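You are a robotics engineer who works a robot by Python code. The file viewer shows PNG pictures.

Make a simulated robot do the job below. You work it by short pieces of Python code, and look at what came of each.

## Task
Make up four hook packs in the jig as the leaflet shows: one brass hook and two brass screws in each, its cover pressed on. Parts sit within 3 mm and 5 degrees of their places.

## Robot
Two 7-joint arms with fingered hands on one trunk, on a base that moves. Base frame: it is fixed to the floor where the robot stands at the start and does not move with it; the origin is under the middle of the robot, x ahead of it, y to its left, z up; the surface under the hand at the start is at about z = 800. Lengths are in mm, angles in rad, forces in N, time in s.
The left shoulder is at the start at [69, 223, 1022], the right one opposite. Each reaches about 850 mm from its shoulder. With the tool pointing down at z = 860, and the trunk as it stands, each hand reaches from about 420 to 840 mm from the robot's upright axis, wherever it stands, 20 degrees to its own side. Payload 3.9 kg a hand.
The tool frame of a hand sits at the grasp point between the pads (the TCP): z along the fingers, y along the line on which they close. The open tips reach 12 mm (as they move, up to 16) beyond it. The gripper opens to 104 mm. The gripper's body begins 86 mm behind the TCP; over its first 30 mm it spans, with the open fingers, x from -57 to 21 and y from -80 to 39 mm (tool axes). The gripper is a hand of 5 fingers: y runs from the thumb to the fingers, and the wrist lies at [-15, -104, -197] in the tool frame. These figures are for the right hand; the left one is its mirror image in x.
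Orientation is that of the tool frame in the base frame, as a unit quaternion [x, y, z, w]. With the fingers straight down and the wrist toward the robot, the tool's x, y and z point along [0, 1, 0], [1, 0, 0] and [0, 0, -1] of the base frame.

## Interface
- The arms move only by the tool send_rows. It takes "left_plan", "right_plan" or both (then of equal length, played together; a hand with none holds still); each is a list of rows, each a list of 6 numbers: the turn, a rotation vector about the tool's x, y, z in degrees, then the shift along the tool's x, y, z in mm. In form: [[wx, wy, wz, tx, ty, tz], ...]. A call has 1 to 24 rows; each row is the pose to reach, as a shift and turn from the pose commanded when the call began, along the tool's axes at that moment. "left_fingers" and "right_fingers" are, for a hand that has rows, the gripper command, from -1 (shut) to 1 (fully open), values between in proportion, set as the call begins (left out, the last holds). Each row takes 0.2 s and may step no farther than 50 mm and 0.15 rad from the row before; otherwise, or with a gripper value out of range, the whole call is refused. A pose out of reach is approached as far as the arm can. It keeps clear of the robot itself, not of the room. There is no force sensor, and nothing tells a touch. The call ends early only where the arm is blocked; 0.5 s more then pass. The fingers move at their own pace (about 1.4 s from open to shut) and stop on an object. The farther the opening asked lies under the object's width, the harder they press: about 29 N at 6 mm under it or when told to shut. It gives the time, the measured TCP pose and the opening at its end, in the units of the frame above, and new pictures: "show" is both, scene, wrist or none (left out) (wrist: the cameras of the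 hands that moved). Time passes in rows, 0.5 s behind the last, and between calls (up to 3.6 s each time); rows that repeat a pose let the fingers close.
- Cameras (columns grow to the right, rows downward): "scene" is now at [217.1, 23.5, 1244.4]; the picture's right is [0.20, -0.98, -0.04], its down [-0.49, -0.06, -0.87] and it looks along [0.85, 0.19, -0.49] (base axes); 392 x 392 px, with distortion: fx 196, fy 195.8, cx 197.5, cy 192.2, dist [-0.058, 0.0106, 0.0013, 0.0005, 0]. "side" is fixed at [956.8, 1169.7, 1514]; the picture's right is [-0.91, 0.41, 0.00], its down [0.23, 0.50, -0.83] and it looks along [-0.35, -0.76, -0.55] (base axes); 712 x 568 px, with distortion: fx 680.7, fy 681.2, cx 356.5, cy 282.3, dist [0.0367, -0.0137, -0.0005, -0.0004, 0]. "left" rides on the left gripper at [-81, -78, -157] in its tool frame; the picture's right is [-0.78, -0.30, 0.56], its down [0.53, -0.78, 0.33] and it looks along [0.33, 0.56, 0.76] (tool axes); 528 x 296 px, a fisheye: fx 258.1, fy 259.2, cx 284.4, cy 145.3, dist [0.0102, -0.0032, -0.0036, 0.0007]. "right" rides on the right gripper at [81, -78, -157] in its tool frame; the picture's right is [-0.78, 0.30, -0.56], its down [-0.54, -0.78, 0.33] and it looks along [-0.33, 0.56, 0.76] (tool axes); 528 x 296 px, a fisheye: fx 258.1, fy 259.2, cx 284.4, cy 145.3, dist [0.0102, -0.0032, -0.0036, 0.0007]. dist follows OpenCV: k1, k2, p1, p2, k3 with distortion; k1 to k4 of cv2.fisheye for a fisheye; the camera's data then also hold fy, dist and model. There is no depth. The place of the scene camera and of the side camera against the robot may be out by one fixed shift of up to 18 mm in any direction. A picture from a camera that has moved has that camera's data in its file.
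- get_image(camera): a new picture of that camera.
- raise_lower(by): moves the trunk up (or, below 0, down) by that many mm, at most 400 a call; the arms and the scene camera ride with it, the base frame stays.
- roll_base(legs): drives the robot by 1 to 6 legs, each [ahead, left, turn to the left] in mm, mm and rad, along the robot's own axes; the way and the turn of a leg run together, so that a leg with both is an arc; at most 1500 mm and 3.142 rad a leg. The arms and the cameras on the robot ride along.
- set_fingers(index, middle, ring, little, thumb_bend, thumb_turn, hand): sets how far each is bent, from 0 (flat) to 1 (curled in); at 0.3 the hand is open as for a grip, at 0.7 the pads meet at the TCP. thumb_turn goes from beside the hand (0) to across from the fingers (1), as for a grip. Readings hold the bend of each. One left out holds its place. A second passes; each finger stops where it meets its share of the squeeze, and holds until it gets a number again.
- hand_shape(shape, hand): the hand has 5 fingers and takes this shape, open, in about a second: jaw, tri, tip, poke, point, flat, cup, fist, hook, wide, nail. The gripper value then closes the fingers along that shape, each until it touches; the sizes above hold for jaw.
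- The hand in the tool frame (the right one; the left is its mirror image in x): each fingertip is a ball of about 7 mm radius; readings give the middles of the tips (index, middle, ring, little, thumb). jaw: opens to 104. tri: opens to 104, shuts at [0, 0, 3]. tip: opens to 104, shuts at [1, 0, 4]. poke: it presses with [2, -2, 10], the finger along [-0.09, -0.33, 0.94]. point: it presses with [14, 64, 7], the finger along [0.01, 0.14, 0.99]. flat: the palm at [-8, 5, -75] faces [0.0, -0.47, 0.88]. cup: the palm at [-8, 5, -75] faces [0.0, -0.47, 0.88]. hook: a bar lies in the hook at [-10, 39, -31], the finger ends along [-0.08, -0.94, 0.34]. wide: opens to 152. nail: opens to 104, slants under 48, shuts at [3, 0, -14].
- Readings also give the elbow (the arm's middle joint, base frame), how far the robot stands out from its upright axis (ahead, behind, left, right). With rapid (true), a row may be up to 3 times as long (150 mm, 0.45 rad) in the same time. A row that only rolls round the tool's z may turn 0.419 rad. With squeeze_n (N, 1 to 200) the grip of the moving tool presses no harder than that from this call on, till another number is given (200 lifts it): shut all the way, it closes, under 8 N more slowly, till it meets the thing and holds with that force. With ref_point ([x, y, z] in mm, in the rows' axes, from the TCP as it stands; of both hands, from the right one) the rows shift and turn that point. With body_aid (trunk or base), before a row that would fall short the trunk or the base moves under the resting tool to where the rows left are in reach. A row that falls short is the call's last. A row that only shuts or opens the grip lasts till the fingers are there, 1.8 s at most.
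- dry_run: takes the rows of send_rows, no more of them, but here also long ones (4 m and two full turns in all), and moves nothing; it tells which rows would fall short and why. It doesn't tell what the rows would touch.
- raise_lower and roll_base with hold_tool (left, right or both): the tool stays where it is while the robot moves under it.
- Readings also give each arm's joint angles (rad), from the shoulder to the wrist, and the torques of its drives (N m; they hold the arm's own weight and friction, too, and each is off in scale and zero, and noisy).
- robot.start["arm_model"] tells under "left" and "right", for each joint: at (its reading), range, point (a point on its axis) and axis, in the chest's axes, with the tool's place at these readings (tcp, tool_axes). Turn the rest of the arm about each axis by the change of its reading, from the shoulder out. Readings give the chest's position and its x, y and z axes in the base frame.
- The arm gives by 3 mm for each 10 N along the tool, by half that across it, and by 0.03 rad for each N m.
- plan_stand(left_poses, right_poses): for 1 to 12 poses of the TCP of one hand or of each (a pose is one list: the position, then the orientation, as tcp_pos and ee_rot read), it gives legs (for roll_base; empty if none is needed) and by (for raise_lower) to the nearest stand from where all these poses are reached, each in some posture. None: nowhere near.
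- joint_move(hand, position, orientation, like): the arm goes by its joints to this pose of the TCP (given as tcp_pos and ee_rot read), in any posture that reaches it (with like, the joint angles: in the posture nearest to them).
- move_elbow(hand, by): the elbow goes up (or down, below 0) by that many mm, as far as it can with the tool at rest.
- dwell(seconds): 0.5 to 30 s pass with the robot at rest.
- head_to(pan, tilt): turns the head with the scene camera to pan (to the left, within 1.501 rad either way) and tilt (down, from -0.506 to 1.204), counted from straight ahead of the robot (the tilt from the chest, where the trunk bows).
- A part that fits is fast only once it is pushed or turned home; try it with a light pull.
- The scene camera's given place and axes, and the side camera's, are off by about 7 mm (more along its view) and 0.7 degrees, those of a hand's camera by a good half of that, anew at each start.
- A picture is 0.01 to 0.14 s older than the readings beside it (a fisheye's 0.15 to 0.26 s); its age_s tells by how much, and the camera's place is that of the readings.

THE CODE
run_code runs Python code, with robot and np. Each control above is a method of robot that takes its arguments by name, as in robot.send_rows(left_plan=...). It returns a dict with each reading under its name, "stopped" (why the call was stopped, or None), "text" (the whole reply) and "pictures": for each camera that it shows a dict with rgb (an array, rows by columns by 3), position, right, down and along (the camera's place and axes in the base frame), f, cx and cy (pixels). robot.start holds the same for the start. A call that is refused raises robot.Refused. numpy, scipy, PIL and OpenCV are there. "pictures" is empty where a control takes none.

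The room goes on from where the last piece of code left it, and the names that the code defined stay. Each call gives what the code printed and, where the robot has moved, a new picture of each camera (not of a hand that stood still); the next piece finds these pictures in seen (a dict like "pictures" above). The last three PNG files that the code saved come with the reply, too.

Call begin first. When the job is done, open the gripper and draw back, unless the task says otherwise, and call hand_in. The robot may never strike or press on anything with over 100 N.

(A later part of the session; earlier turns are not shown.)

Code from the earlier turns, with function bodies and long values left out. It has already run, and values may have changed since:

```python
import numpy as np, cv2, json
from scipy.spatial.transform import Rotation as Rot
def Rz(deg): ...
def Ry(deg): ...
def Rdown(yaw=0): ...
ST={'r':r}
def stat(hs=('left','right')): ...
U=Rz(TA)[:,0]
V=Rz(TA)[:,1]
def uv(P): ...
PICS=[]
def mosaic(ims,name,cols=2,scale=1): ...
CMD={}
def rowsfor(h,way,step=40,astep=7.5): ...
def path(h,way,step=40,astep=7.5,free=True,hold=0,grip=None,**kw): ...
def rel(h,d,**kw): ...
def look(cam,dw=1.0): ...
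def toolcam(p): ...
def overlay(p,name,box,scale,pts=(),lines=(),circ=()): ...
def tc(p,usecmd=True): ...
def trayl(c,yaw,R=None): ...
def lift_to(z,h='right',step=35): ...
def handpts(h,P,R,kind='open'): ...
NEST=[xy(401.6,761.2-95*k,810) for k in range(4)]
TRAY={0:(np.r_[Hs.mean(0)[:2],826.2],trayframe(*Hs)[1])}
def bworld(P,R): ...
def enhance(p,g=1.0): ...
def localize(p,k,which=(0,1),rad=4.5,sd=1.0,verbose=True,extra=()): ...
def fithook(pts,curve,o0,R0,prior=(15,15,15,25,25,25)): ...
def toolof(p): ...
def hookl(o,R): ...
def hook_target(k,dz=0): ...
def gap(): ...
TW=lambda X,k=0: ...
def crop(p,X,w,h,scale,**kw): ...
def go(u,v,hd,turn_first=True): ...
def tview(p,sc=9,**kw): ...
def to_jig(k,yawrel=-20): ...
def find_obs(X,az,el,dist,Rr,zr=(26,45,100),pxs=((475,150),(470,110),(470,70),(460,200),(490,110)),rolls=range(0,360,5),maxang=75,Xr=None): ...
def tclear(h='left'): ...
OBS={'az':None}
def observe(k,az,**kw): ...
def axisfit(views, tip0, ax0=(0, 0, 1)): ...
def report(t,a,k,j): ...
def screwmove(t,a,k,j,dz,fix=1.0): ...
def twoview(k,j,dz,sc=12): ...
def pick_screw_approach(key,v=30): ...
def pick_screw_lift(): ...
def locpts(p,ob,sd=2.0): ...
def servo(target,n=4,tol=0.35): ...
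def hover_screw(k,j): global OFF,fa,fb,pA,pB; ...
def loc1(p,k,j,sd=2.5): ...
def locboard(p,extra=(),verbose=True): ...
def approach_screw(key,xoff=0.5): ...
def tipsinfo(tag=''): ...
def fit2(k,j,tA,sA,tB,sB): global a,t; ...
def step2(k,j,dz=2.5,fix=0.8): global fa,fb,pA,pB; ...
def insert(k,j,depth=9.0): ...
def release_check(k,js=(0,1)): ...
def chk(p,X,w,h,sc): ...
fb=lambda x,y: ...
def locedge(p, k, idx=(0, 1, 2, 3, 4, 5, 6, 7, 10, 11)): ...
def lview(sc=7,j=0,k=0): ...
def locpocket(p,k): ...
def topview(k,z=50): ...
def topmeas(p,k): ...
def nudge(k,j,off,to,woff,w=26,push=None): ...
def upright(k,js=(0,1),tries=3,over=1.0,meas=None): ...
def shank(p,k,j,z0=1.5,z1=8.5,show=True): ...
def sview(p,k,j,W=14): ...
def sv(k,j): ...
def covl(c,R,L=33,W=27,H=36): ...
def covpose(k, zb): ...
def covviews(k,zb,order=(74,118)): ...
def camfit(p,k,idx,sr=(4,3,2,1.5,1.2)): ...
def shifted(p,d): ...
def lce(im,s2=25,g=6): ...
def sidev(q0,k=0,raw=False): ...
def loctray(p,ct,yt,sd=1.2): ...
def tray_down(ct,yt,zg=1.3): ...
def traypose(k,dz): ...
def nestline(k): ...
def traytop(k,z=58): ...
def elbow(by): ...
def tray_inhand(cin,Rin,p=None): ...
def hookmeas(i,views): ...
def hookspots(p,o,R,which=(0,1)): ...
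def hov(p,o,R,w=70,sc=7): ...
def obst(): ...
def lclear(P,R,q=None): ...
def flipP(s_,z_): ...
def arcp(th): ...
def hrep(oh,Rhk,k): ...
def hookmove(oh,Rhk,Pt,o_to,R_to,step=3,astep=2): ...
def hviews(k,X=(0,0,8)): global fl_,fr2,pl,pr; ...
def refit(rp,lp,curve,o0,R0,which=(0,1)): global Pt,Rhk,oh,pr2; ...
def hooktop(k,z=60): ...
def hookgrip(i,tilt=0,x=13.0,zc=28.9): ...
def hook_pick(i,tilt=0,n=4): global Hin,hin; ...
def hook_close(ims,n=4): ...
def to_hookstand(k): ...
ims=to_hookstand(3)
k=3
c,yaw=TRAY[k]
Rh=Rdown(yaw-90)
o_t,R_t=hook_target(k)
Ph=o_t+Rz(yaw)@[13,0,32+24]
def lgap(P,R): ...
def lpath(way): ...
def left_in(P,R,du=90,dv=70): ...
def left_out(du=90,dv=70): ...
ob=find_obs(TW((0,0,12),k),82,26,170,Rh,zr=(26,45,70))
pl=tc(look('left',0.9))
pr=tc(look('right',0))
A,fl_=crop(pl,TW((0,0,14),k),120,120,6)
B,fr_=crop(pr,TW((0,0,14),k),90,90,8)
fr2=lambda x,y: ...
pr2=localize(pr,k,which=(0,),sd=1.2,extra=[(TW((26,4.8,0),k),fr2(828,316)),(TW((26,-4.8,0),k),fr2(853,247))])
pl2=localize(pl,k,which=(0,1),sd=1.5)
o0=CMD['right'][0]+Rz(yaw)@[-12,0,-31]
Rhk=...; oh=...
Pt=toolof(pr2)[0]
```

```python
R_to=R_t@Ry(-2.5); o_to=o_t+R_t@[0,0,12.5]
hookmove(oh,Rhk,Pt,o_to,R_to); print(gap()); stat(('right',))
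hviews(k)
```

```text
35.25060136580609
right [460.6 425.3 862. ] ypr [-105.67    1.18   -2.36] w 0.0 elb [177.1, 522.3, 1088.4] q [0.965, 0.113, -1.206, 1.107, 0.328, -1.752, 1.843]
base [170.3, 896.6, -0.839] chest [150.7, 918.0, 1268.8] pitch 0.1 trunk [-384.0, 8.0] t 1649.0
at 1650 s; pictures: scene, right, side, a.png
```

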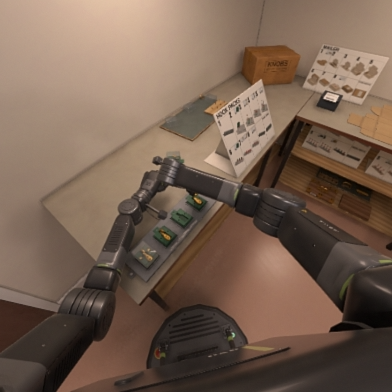

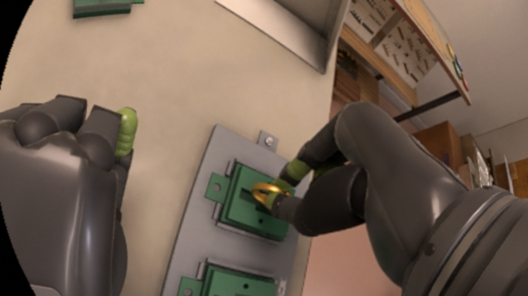

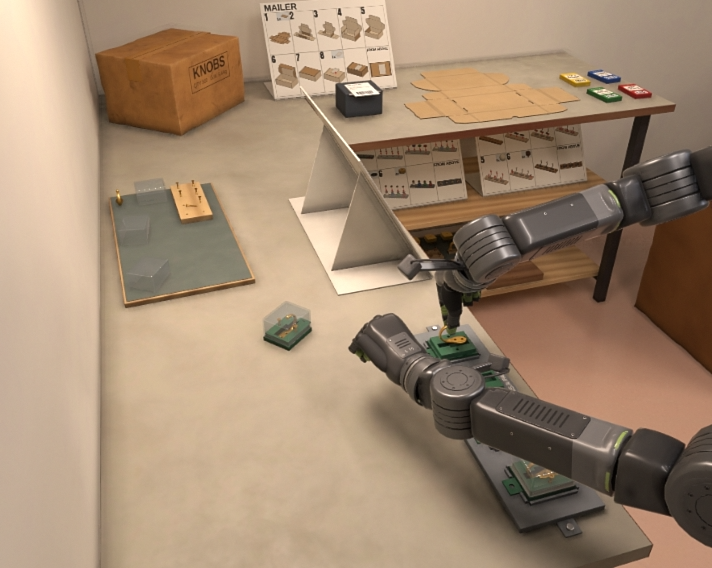

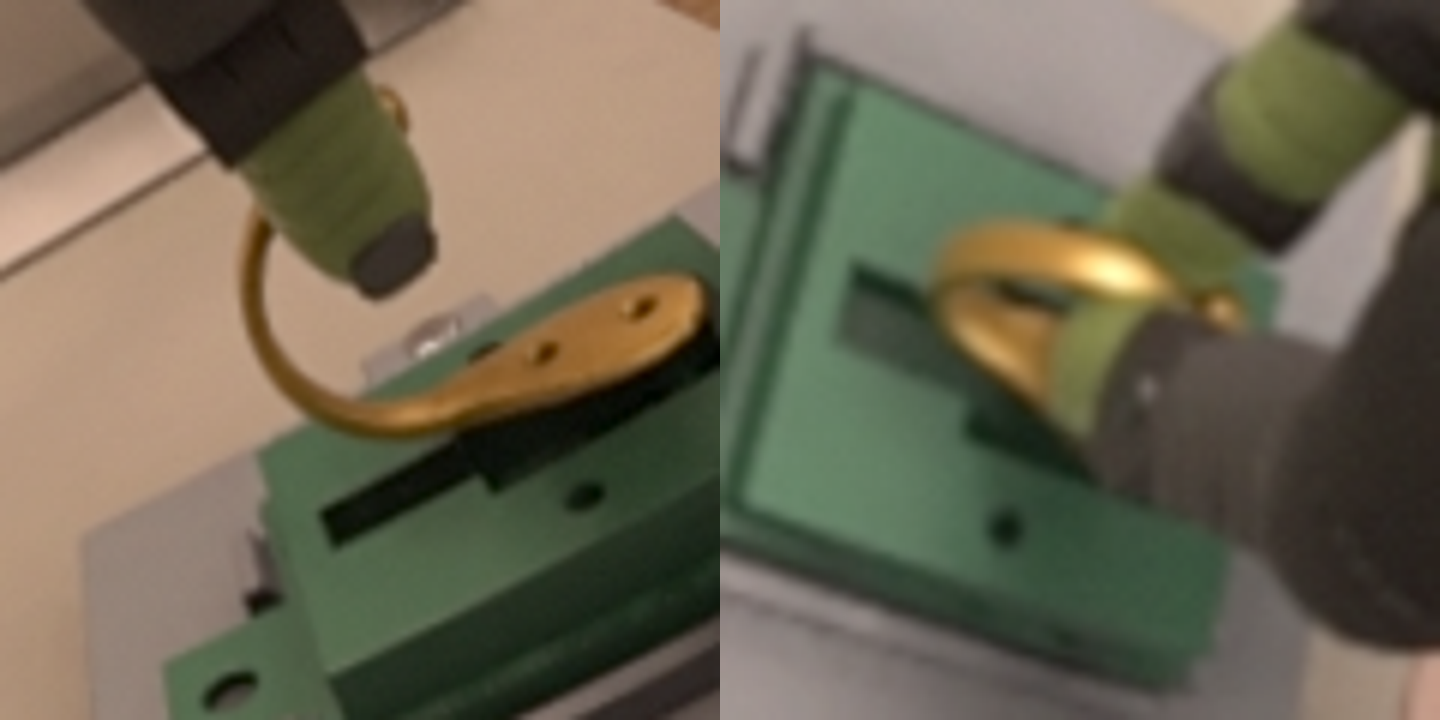

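```python
def refitB(ball,rcurve,lp,lcurve,o0,R0,corners):
    global oh,Rhk,Pt,pr2,pl2
    pr2=localize(pr,k,which=(0,),sd=1.2,extra=[(TW((26,4.8,0),k),fr2(*corners[0])),(TW((26,-4.8,0),k),fr2(*corners[1]))] if corners else [])
    pl2=localize(tc(PICS[pl['id']]),k,which=(0,),sd=1.0) if False else pl
    X3=[(0,0,2.8),(-12.1,0,2.8),(7.4,0,31.1)]
    pts=([(pr2,X3[2],fr2(*ball))] if ball else [])+[(pl,X,fl_(*u_)) for X,u_ in zip(X3,lp) if u_]
    oh,Rhk=fithook(pts,[(pl,[fl_(*q) for q in lcurve]),(pr2,[fr2(*q) for q in rcurve])],o0,R0); hrep(oh,Rhk,k); Pt=toolof(pr2)[0]; print('tcp',Rz(TRAY[k][1]).T@(Pt-TRAY[k][0]))
    mosaic([crop(q,TW((0,0,8),k),w,w,sc,lines=hookl(oh,Rhk)[0]+trayl(*TRAY[k])[0][:2],pts=hookl(oh,Rhk)[1])[0] for q,w,sc in ((pl,120,6),(pr2,90,8))],'a.png',2)
refitB((1208,313),((1150,287),(1100,265),(1040,250),(985,250),(975,330),(1020,365)),[(542,352),(640,307)],((256,240),(252,295),(270,355),(310,402),(365,421),(420,415)),o_to,R_to,((835,343),(856,262)))
```

```text
loc right 3 [-1.04 -1.82 -0.22] [-0.02  0.04  0.18 -0.01 -0.14 -0.05]
fit [ 0.84  2.36  1.79  5.3   1.11 -9.41] sd [0.28 0.94 0.48 1.46 1.22 2.21] res [ 1.5  1.8 -0.1  0.2  1.  -0.5  0.   1.   0.7  0.2  0.8  1.4  0.8  0.3  0.1  0.3  0.7  1. ]
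hook-target [ 0.54  2.44 14.29] rot xyz [ 4.92 -0.75 -9.52]
heel [-23.68   5.74   5.17] back [24.18 -3.45 18.41] cbot [10.73 -0.05  5.38] top [ 7.15 -2.16 36.24] 
tcp [ 8.19 -2.44 37.68]
at 1650 s; pictures: a.png
```

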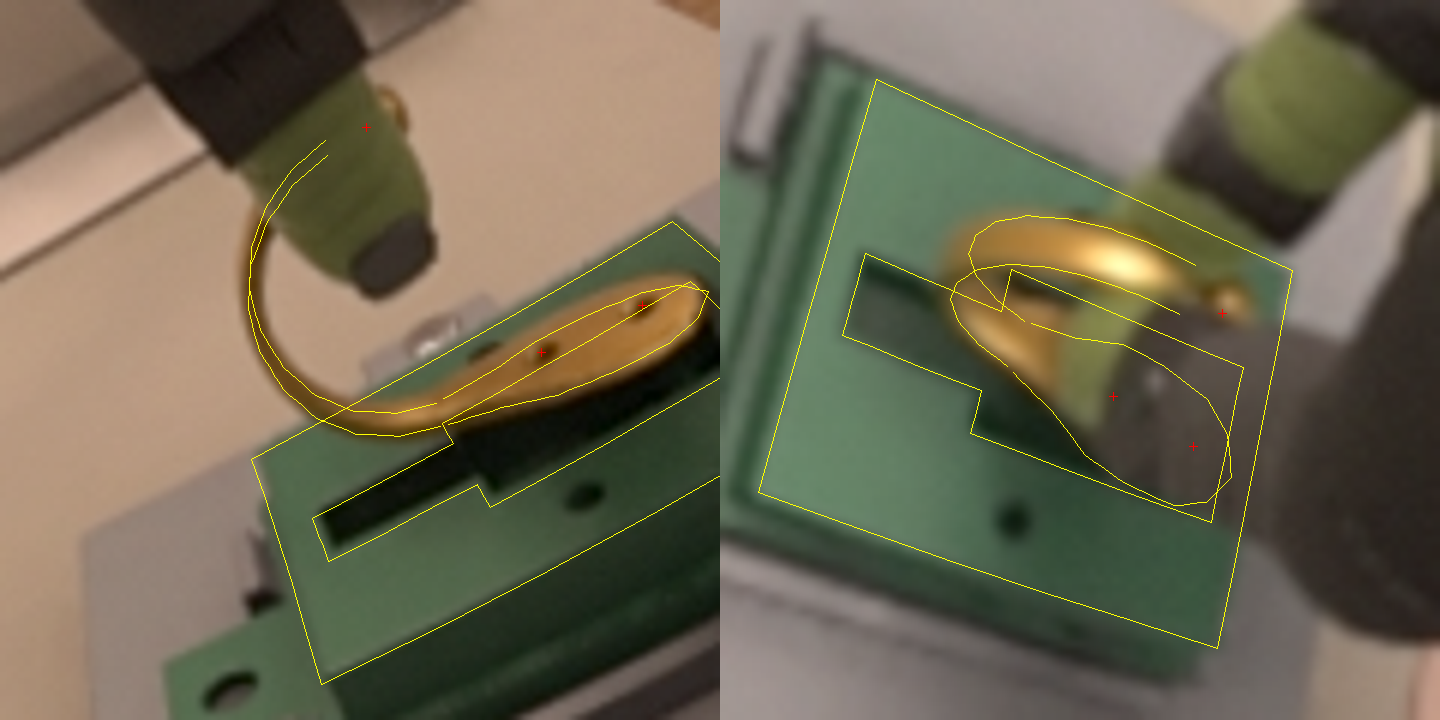

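```python
pl=localize(tc(PICS[pl['id']]),k,which=(0,),sd=1.5,extra=[(TW((26,-4.8,0),k),fl_(318,512)),(TW((26,4.8,0),k),fl_(334,548)),(TW((8,9.9,0),k),fl_(494,493)),(TW((-30.5,-24.3,0),k),fl_(673,215))]); pl2=pl
refitB((1210,316),((1150,287),(1100,265),(1040,250),(985,250),(975,330),(1020,365)),[(542,352),(640,307)],((256,240),(252,295),(270,355),(310,402),(365,421),(420,415)),o_to,R_to,((835,343),(856,262)))
rs_=[p for p in PICS[-8:] if p['cam']=='right']
mosaic([overlay(enhance(toolcam(p)),None,(240,160,305,225),9) for p in rs_[-3:]],'b.png',3)
```

```text
loc left 5 [-0.8   2.13  2.88] [ 0.18 -0.85  0.06  0.3   0.04  0.58  0.46 -0.24 -0.63  0.06]
loc right 3 [-1.04 -1.82 -0.22] [-0.02  0.04  0.18 -0.01 -0.14 -0.05]
fit [ 1.78  2.2   1.27  5.78  0.02 -8.16] sd [0.25 0.67 0.38 1.07 0.87 1.58] res [-0.4  0.4 -0.8 -0.1 -0.  -0.1  0.5  0.3  0.2  0.8  0.1  0.6  0.6  0.1  0.1  0.1  0.5  0.2]
hook-target [ 1.5   2.4  13.77] rot xyz [ 5.56 -1.77 -8.29]
heel [-22.78   5.29   4.3 ] back [24.99 -3.03 18.39] cbot [11.74  0.22  5.13] top [ 7.6  -2.27 35.9 ] 
tcp [ 8.19 -2.44 37.68]
at 1650 s; pictures: a.png, b.png
```

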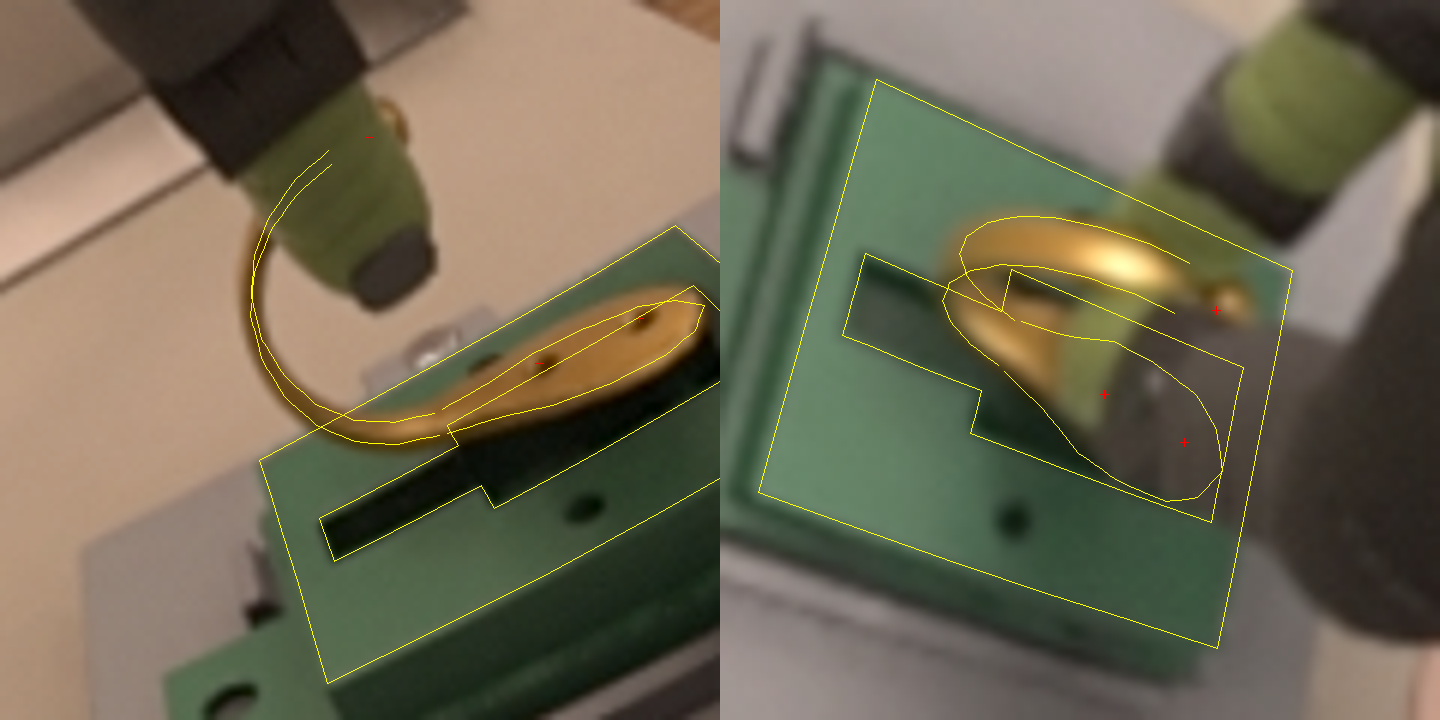

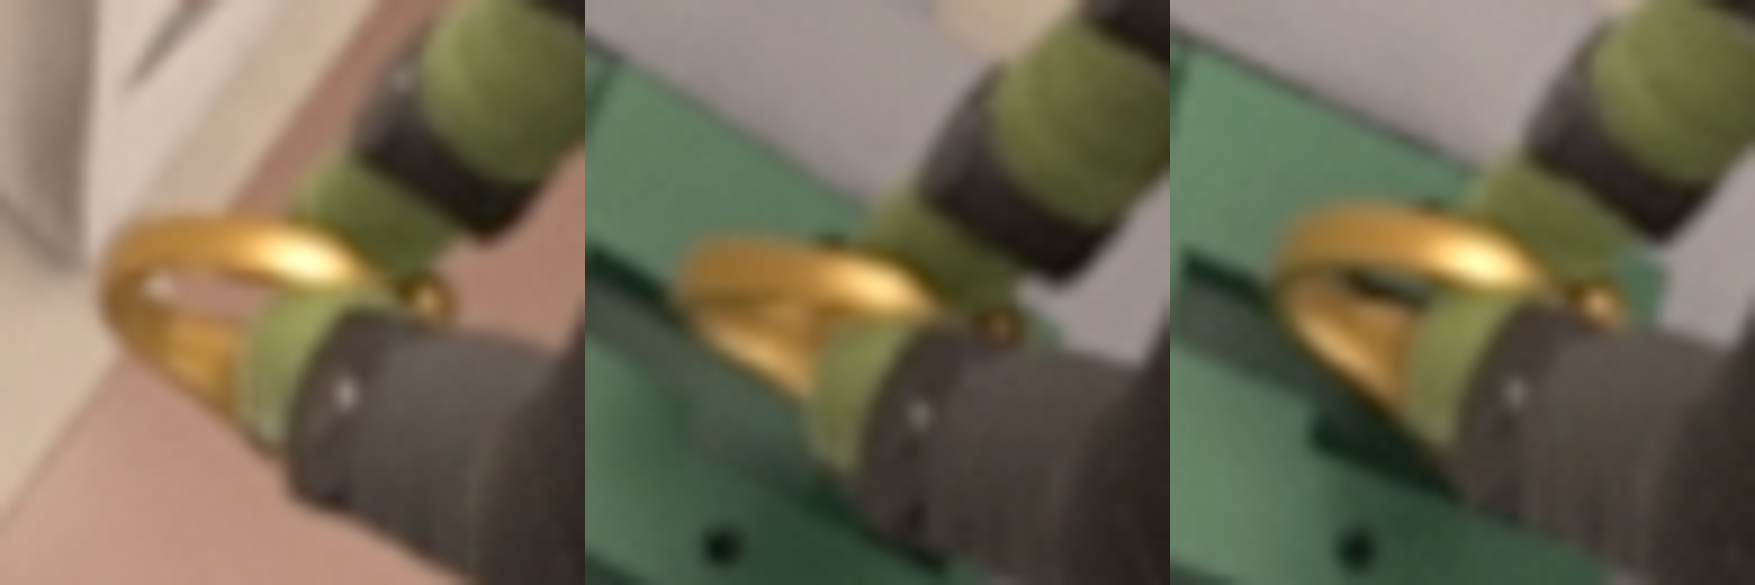

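```python
w_=Rot.from_matrix(R_t.T@Rhk).as_rotvec()
R_to=R_t@Rot.from_rotvec(w_*[0.25,1,0.2]).as_matrix(); o_to=o_t+R_t@[0,0.3,11.8]
hookmove(oh,Rhk,Pt,o_to,R_to); print(gap()); tipsinfo()
hviews(k); tipsinfo()
```

```text
33.906130991867514
 1651.2 w 0.0 idx [2.5 5.7 4.3] th [ 0.3 -8.6  2.8] d 14.5
 1652.1 w 0.0 idx [2.5 5.7 4.3] th [ 0.3 -8.6  2.8] d 14.5
at 1652 s; pictures: scene, right, side, a.png
```

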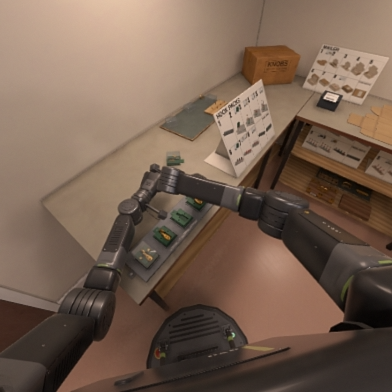

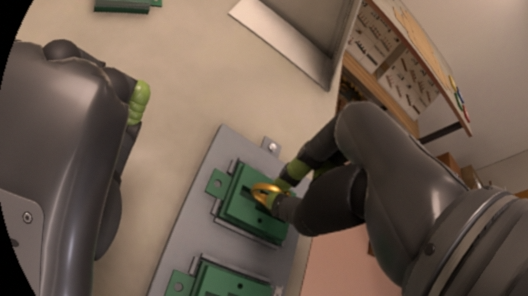

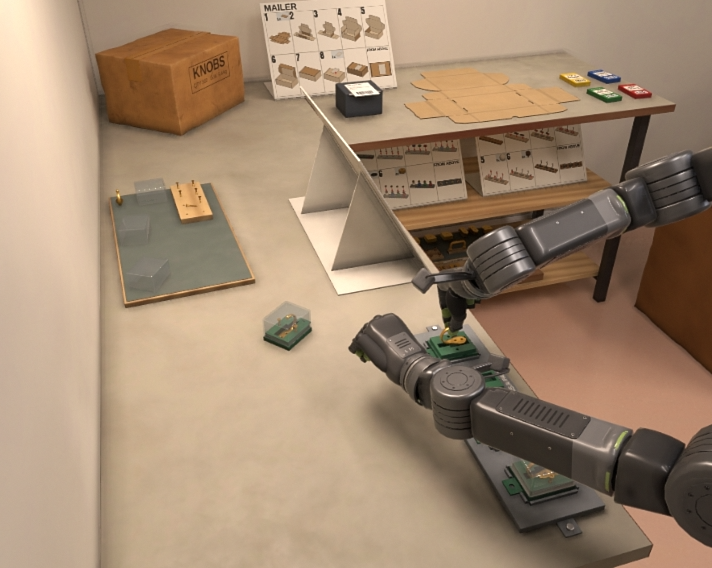

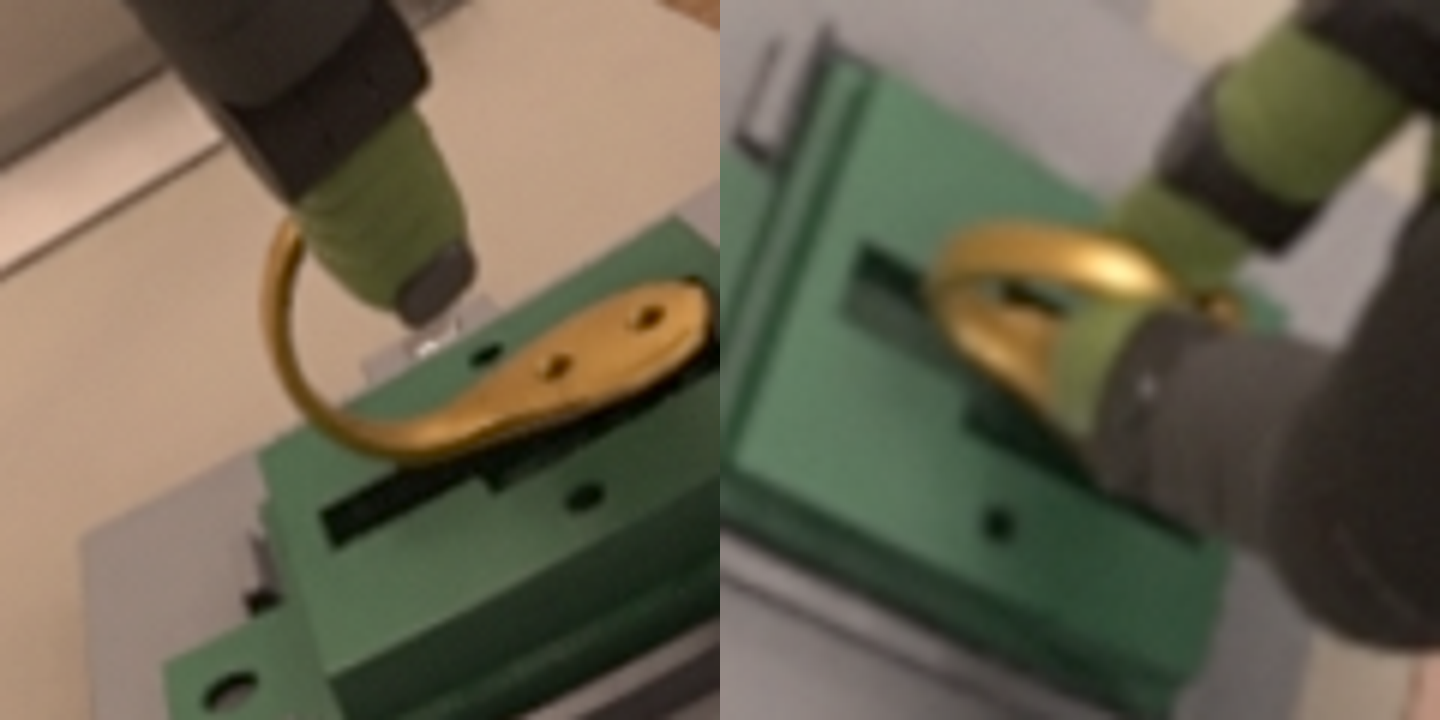

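```python
q=dict(pl2); q['rgb']=pl['rgb']; pl=q
refitB((1210,316),((1150,287),(1100,265),(1040,251),(985,252),(975,330),(1020,365)),[(556,367),(647,317)],((283,258),(276,315),(295,378),(335,428),(390,446),(440,437)),o_to,R_to,((842,320),(866,241)))
```

```text
loc right 3 [-0.2  -2.23 -0.45] [-0.22 -0.14  0.27  0.21 -0.04 -0.09]
fit [ 0.36  0.24 -1.22  0.3  -0.77  1.39] sd [0.26 0.65 0.37 1.07 0.84 1.4 ] res [-0.5 -0.1 -0.5 -0.2  0.6  0.2  0.9  0.2  0.8  0.4  0.6  0.1  0.7  0.1  0.3  0.2  0.7  0.3]
hook-target [ 0.32  0.58 10.58] rot xyz [ 1.81 -2.48 -0.27]
heel [-24.16   0.68   0.72] back [24.03  0.01 15.81] cbot [10.71  0.5   2.23] top [ 6.37 -0.46 33.06] 
tcp [ 7.8   0.44 36.29]
at 1652 s; pictures: a.png
```

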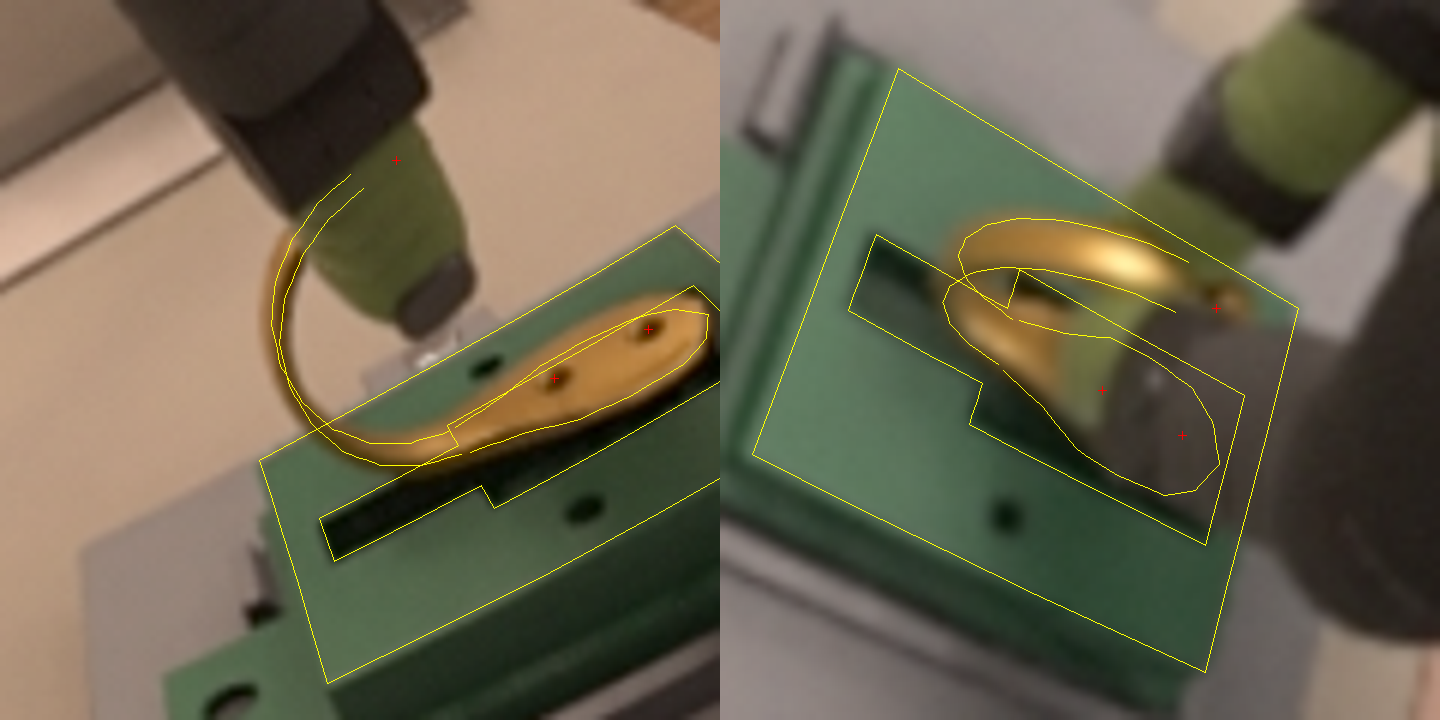

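```python
Rt=Rz(yaw)
def lv(X=(0,0,8),sc=5,**kw):
    q=dict(pl2); q['rgb']=look('left',0.7)['rgb']; ln=hookl(*hook_target(k)); return crop(q,TW(X,k),120,120,sc,lines=ln[0][2:],pts=ln[1],**kw)[0]
rel('right',Rt@[0,-0.5,-5],step=1); ims=[lv()]
rel('right',Rt@[0.3,0,-5.8],step=1); ims.append(lv()); print(gap()); tipsinfo()
ims.append(crop(tc(look('right',0)),TW((0,0,8),k),90,90,6)[0])
mosaic(ims,'a.png',3)
```

```text
24.390117821020837
 1656.7 w 0.8 idx [2.8 1.9 2.7] th [ 1.2 -7.1  1.6] d 9.2
at 1657 s; pictures: scene, right, side, a.png
```

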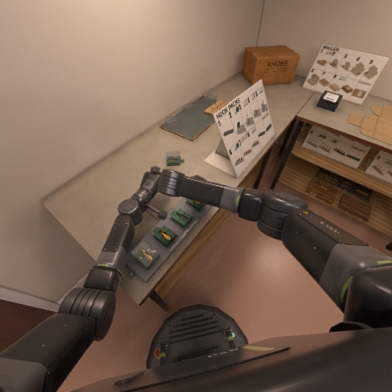

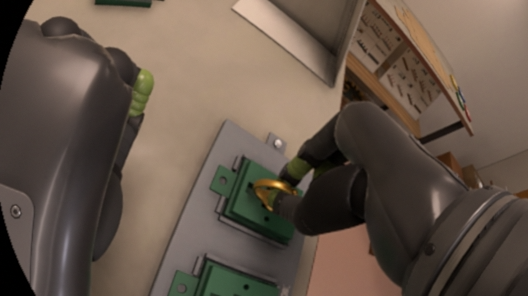

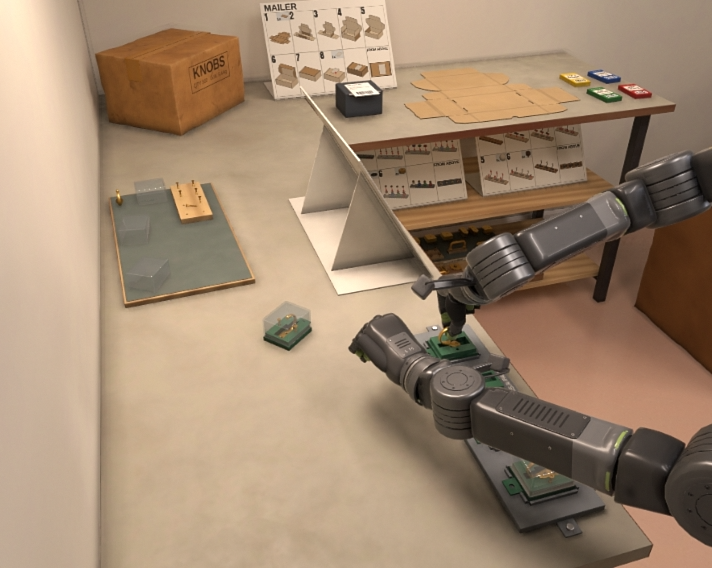

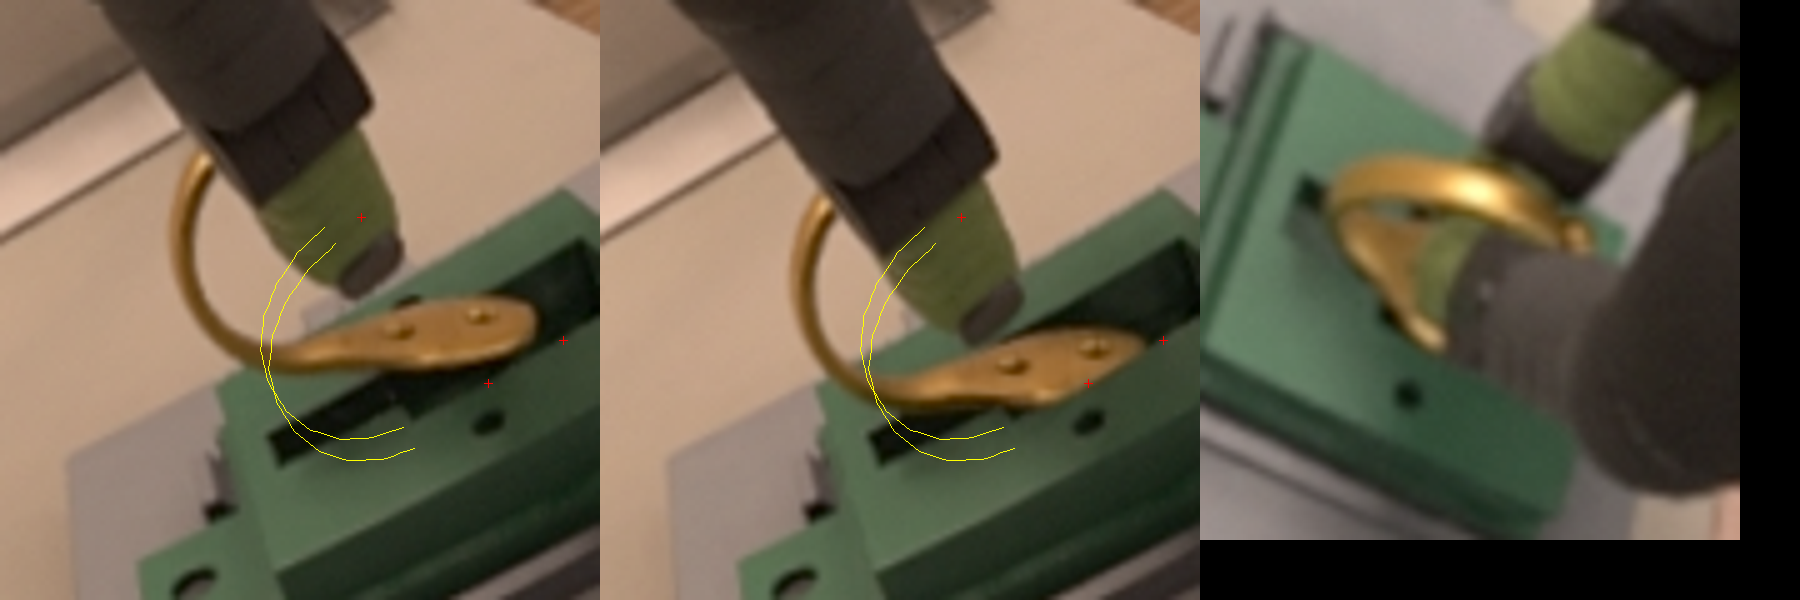

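```python
def hviews(k,X=(0,0,8)):
    global pl,pr,fl_,fr2
    p=look('left',0.9); pl=dict(pl2); pl['rgb']=p['rgb']; pl['id']=p['id']; pr=tc(look('right',0))
    A,fl_=crop(pl,TW(X,k),120,120,6); B,fr_=crop(pr,TW(X,k),90,90,8); fr2=lambda x,y:fr_(x-720,y)
    mosaic([A,B],'a.png',2)
hviews(k)
```

```text
at 1658 s; pictures: scene, side, a.png
```

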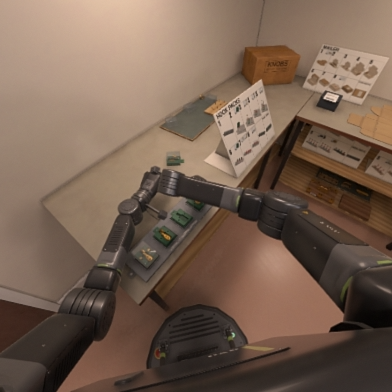

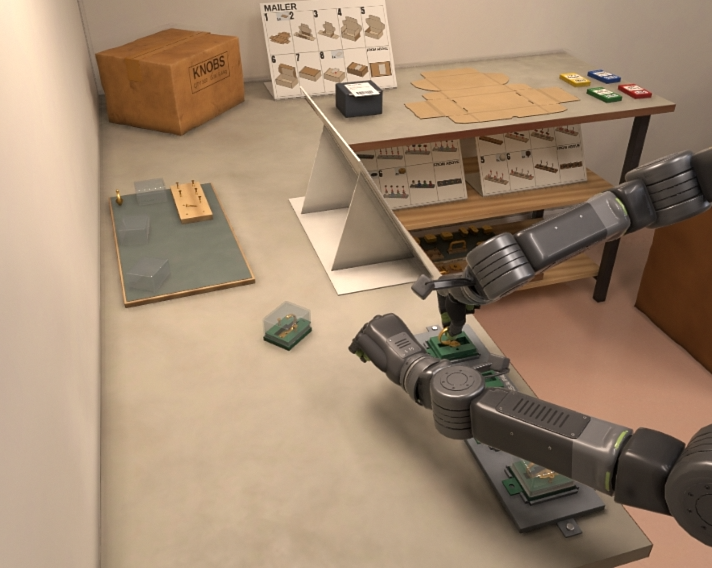

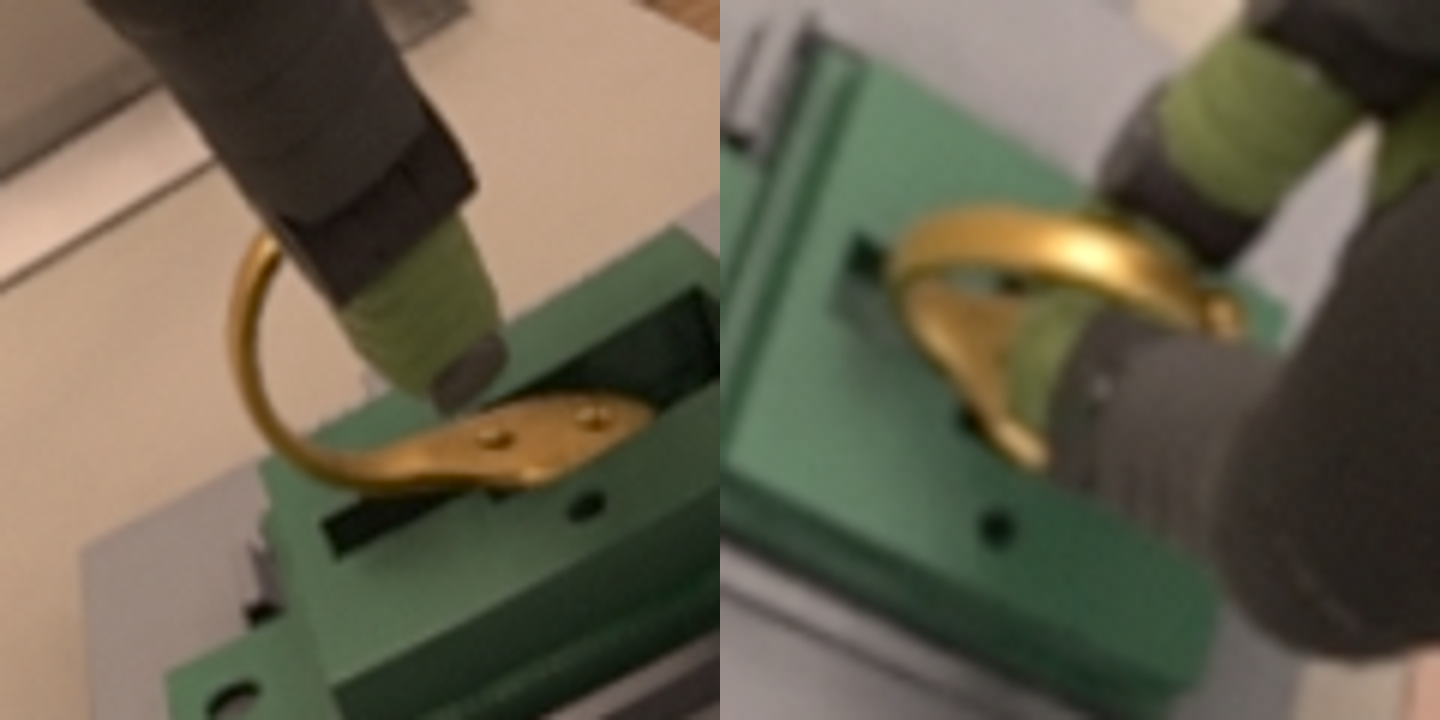

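```python
refitB((1212,322),((1160,277),(1090,248),(1020,235),(955,238),(935,320),(985,390)),[(495,438),(594,418)],((255,268),(240,325),(253,390),(290,447),(340,472),(395,470)),o_t+R_t@[10,0,12],R_t@Ry(-18),((828,305),(858,232)))
```

```text
loc right 3 [-1.56 -2.04 -2.58] [ 0.17  0.61 -0.03 -0.22 -0.15 -0.42]
fit [ 0.31  2.69 -2.79  2.58 -2.86  2.88] sd [0.27 0.66 0.34 1.12 0.88 1.36] res [ 0.1 -0.8  0.2 -0.1  0.8  1.   0.2  0.3  1.2  0.1  0.9  0.3  0.4  0.3  0.1  0.2  0.5  4.6]
hook-target [9.99 2.71 9.21] rot xyz [  3.34 -20.52   2.4 ]
heel [-13.24   2.1   -6.78] back [27.89  2.76 22.52] cbot [19.42  3.17  5.49] top [ 5.8   1.08 33.41] 
tcp [ 6.58  0.02 23.81]
at 1658 s; pictures: a.png
```

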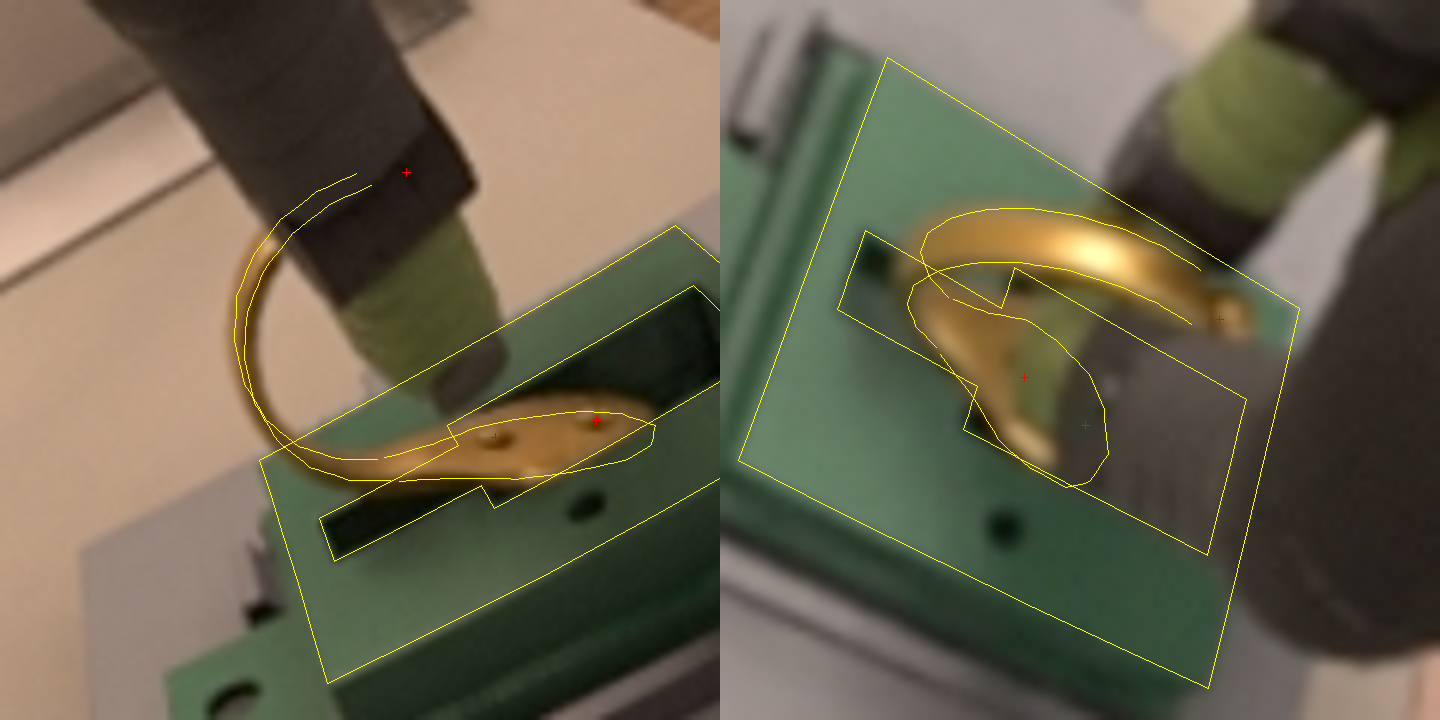

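```python
rel('right',Rt@[0,-2.3,0.8],step=0.6)
rel('right',Rt@[-10.3,0,0],step=1.0)
rel('right',Rt@[0,0,-3.5],step=0.7); print(gap())
hviews(k)
```

```text
27.410070470995095
at 1664 s; pictures: scene, right, side, a.png
```

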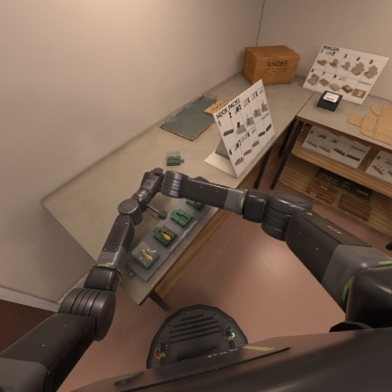

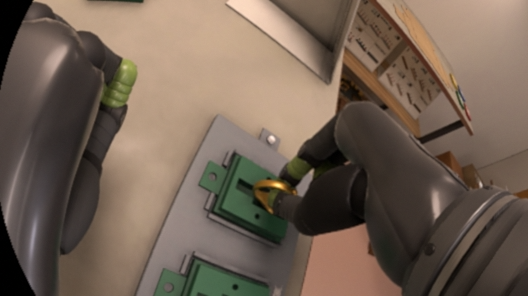

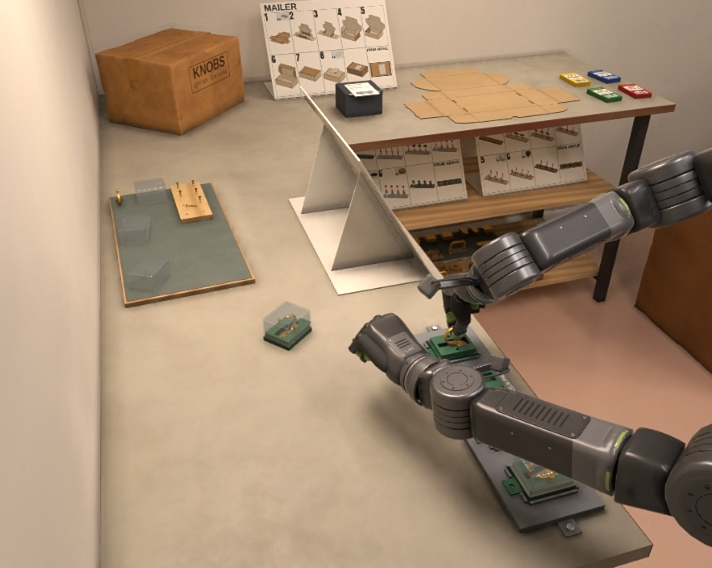

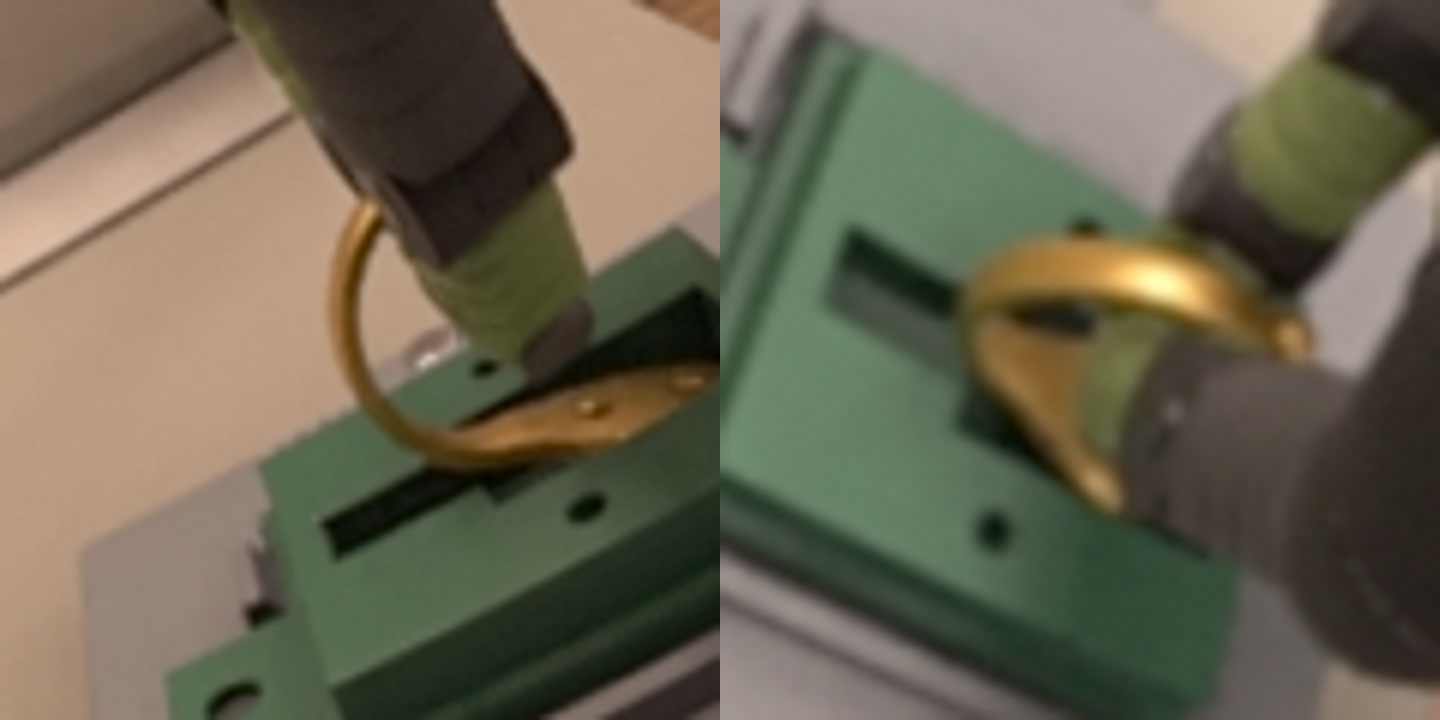

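```python
refitB((1283,345),((1230,305),(1165,278),(1090,267),(1025,272),(1005,355),(1050,425)),[(591,406),(686,384)],((360,232),(345,285),(356,355),(392,415),(440,447),(495,444)),oh+Rt@[-10,-2,-3],Rhk,((823,302),(852,226)))
```

```text
loc right 3 [-0.47 -1.12 -1.26] [-0.11  0.45  0.13 -0.19 -0.02 -0.27]
fit [-1.79  0.37 -0.42  2.67  1.49  1.06] sd [0.29 0.69 0.38 1.18 0.89 1.34] res [-0.1 -0.5  0.4 -0.1  0.6  0.8  0.5  0.2  1.4  0.8  1.7  1.   0.   0.3  0.   0.5  0.6  5.4]
hook-target [-1.84  0.86  5.79] rot xyz [  6.   -18.74   2.95]
heel [-25.26   0.19  -9.64] back [16.76  0.38 18.38] cbot [7.75 1.36 1.64] top [-4.94 -2.18 29.86] 
tcp [-3.08 -2.19 22.39]
at 1664 s; pictures: a.png
```

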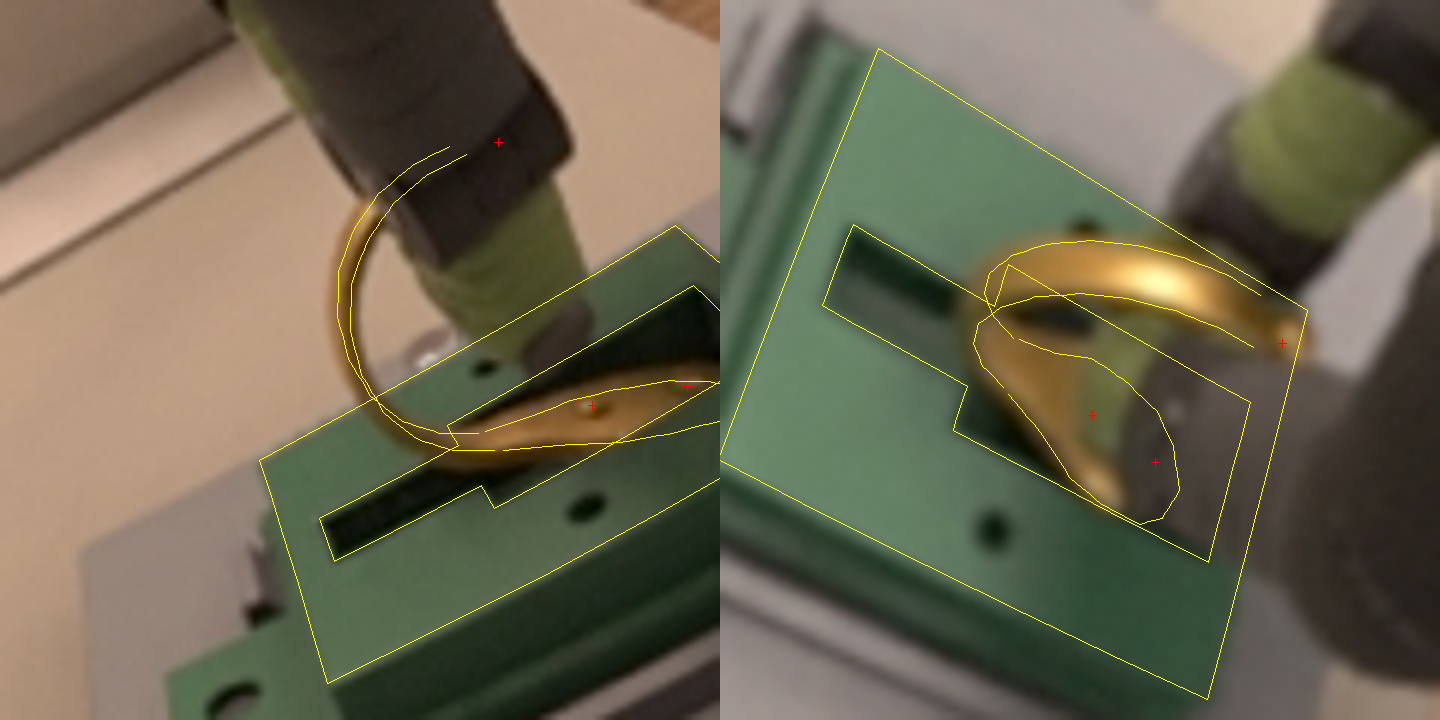

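```python
ims=[]
rel('right',Rt@[3.8,-0.5,-2.4],step=0.7); rel('right',Rt@[3.6,0.3,-2.6],step=0.7); ims.append(lv())
rel('right',Rt@[3.1,0.8,-3.4],step=0.7); ims.append(lv()); print(gap())
ims.append(crop(tc(look('right',0)),TW((0,0,8),k),90,90,6)[0])
mosaic(ims,'a.png',3)
```

```text
14.764036428803678
at 1670 s; pictures: scene, right, side, a.png
```

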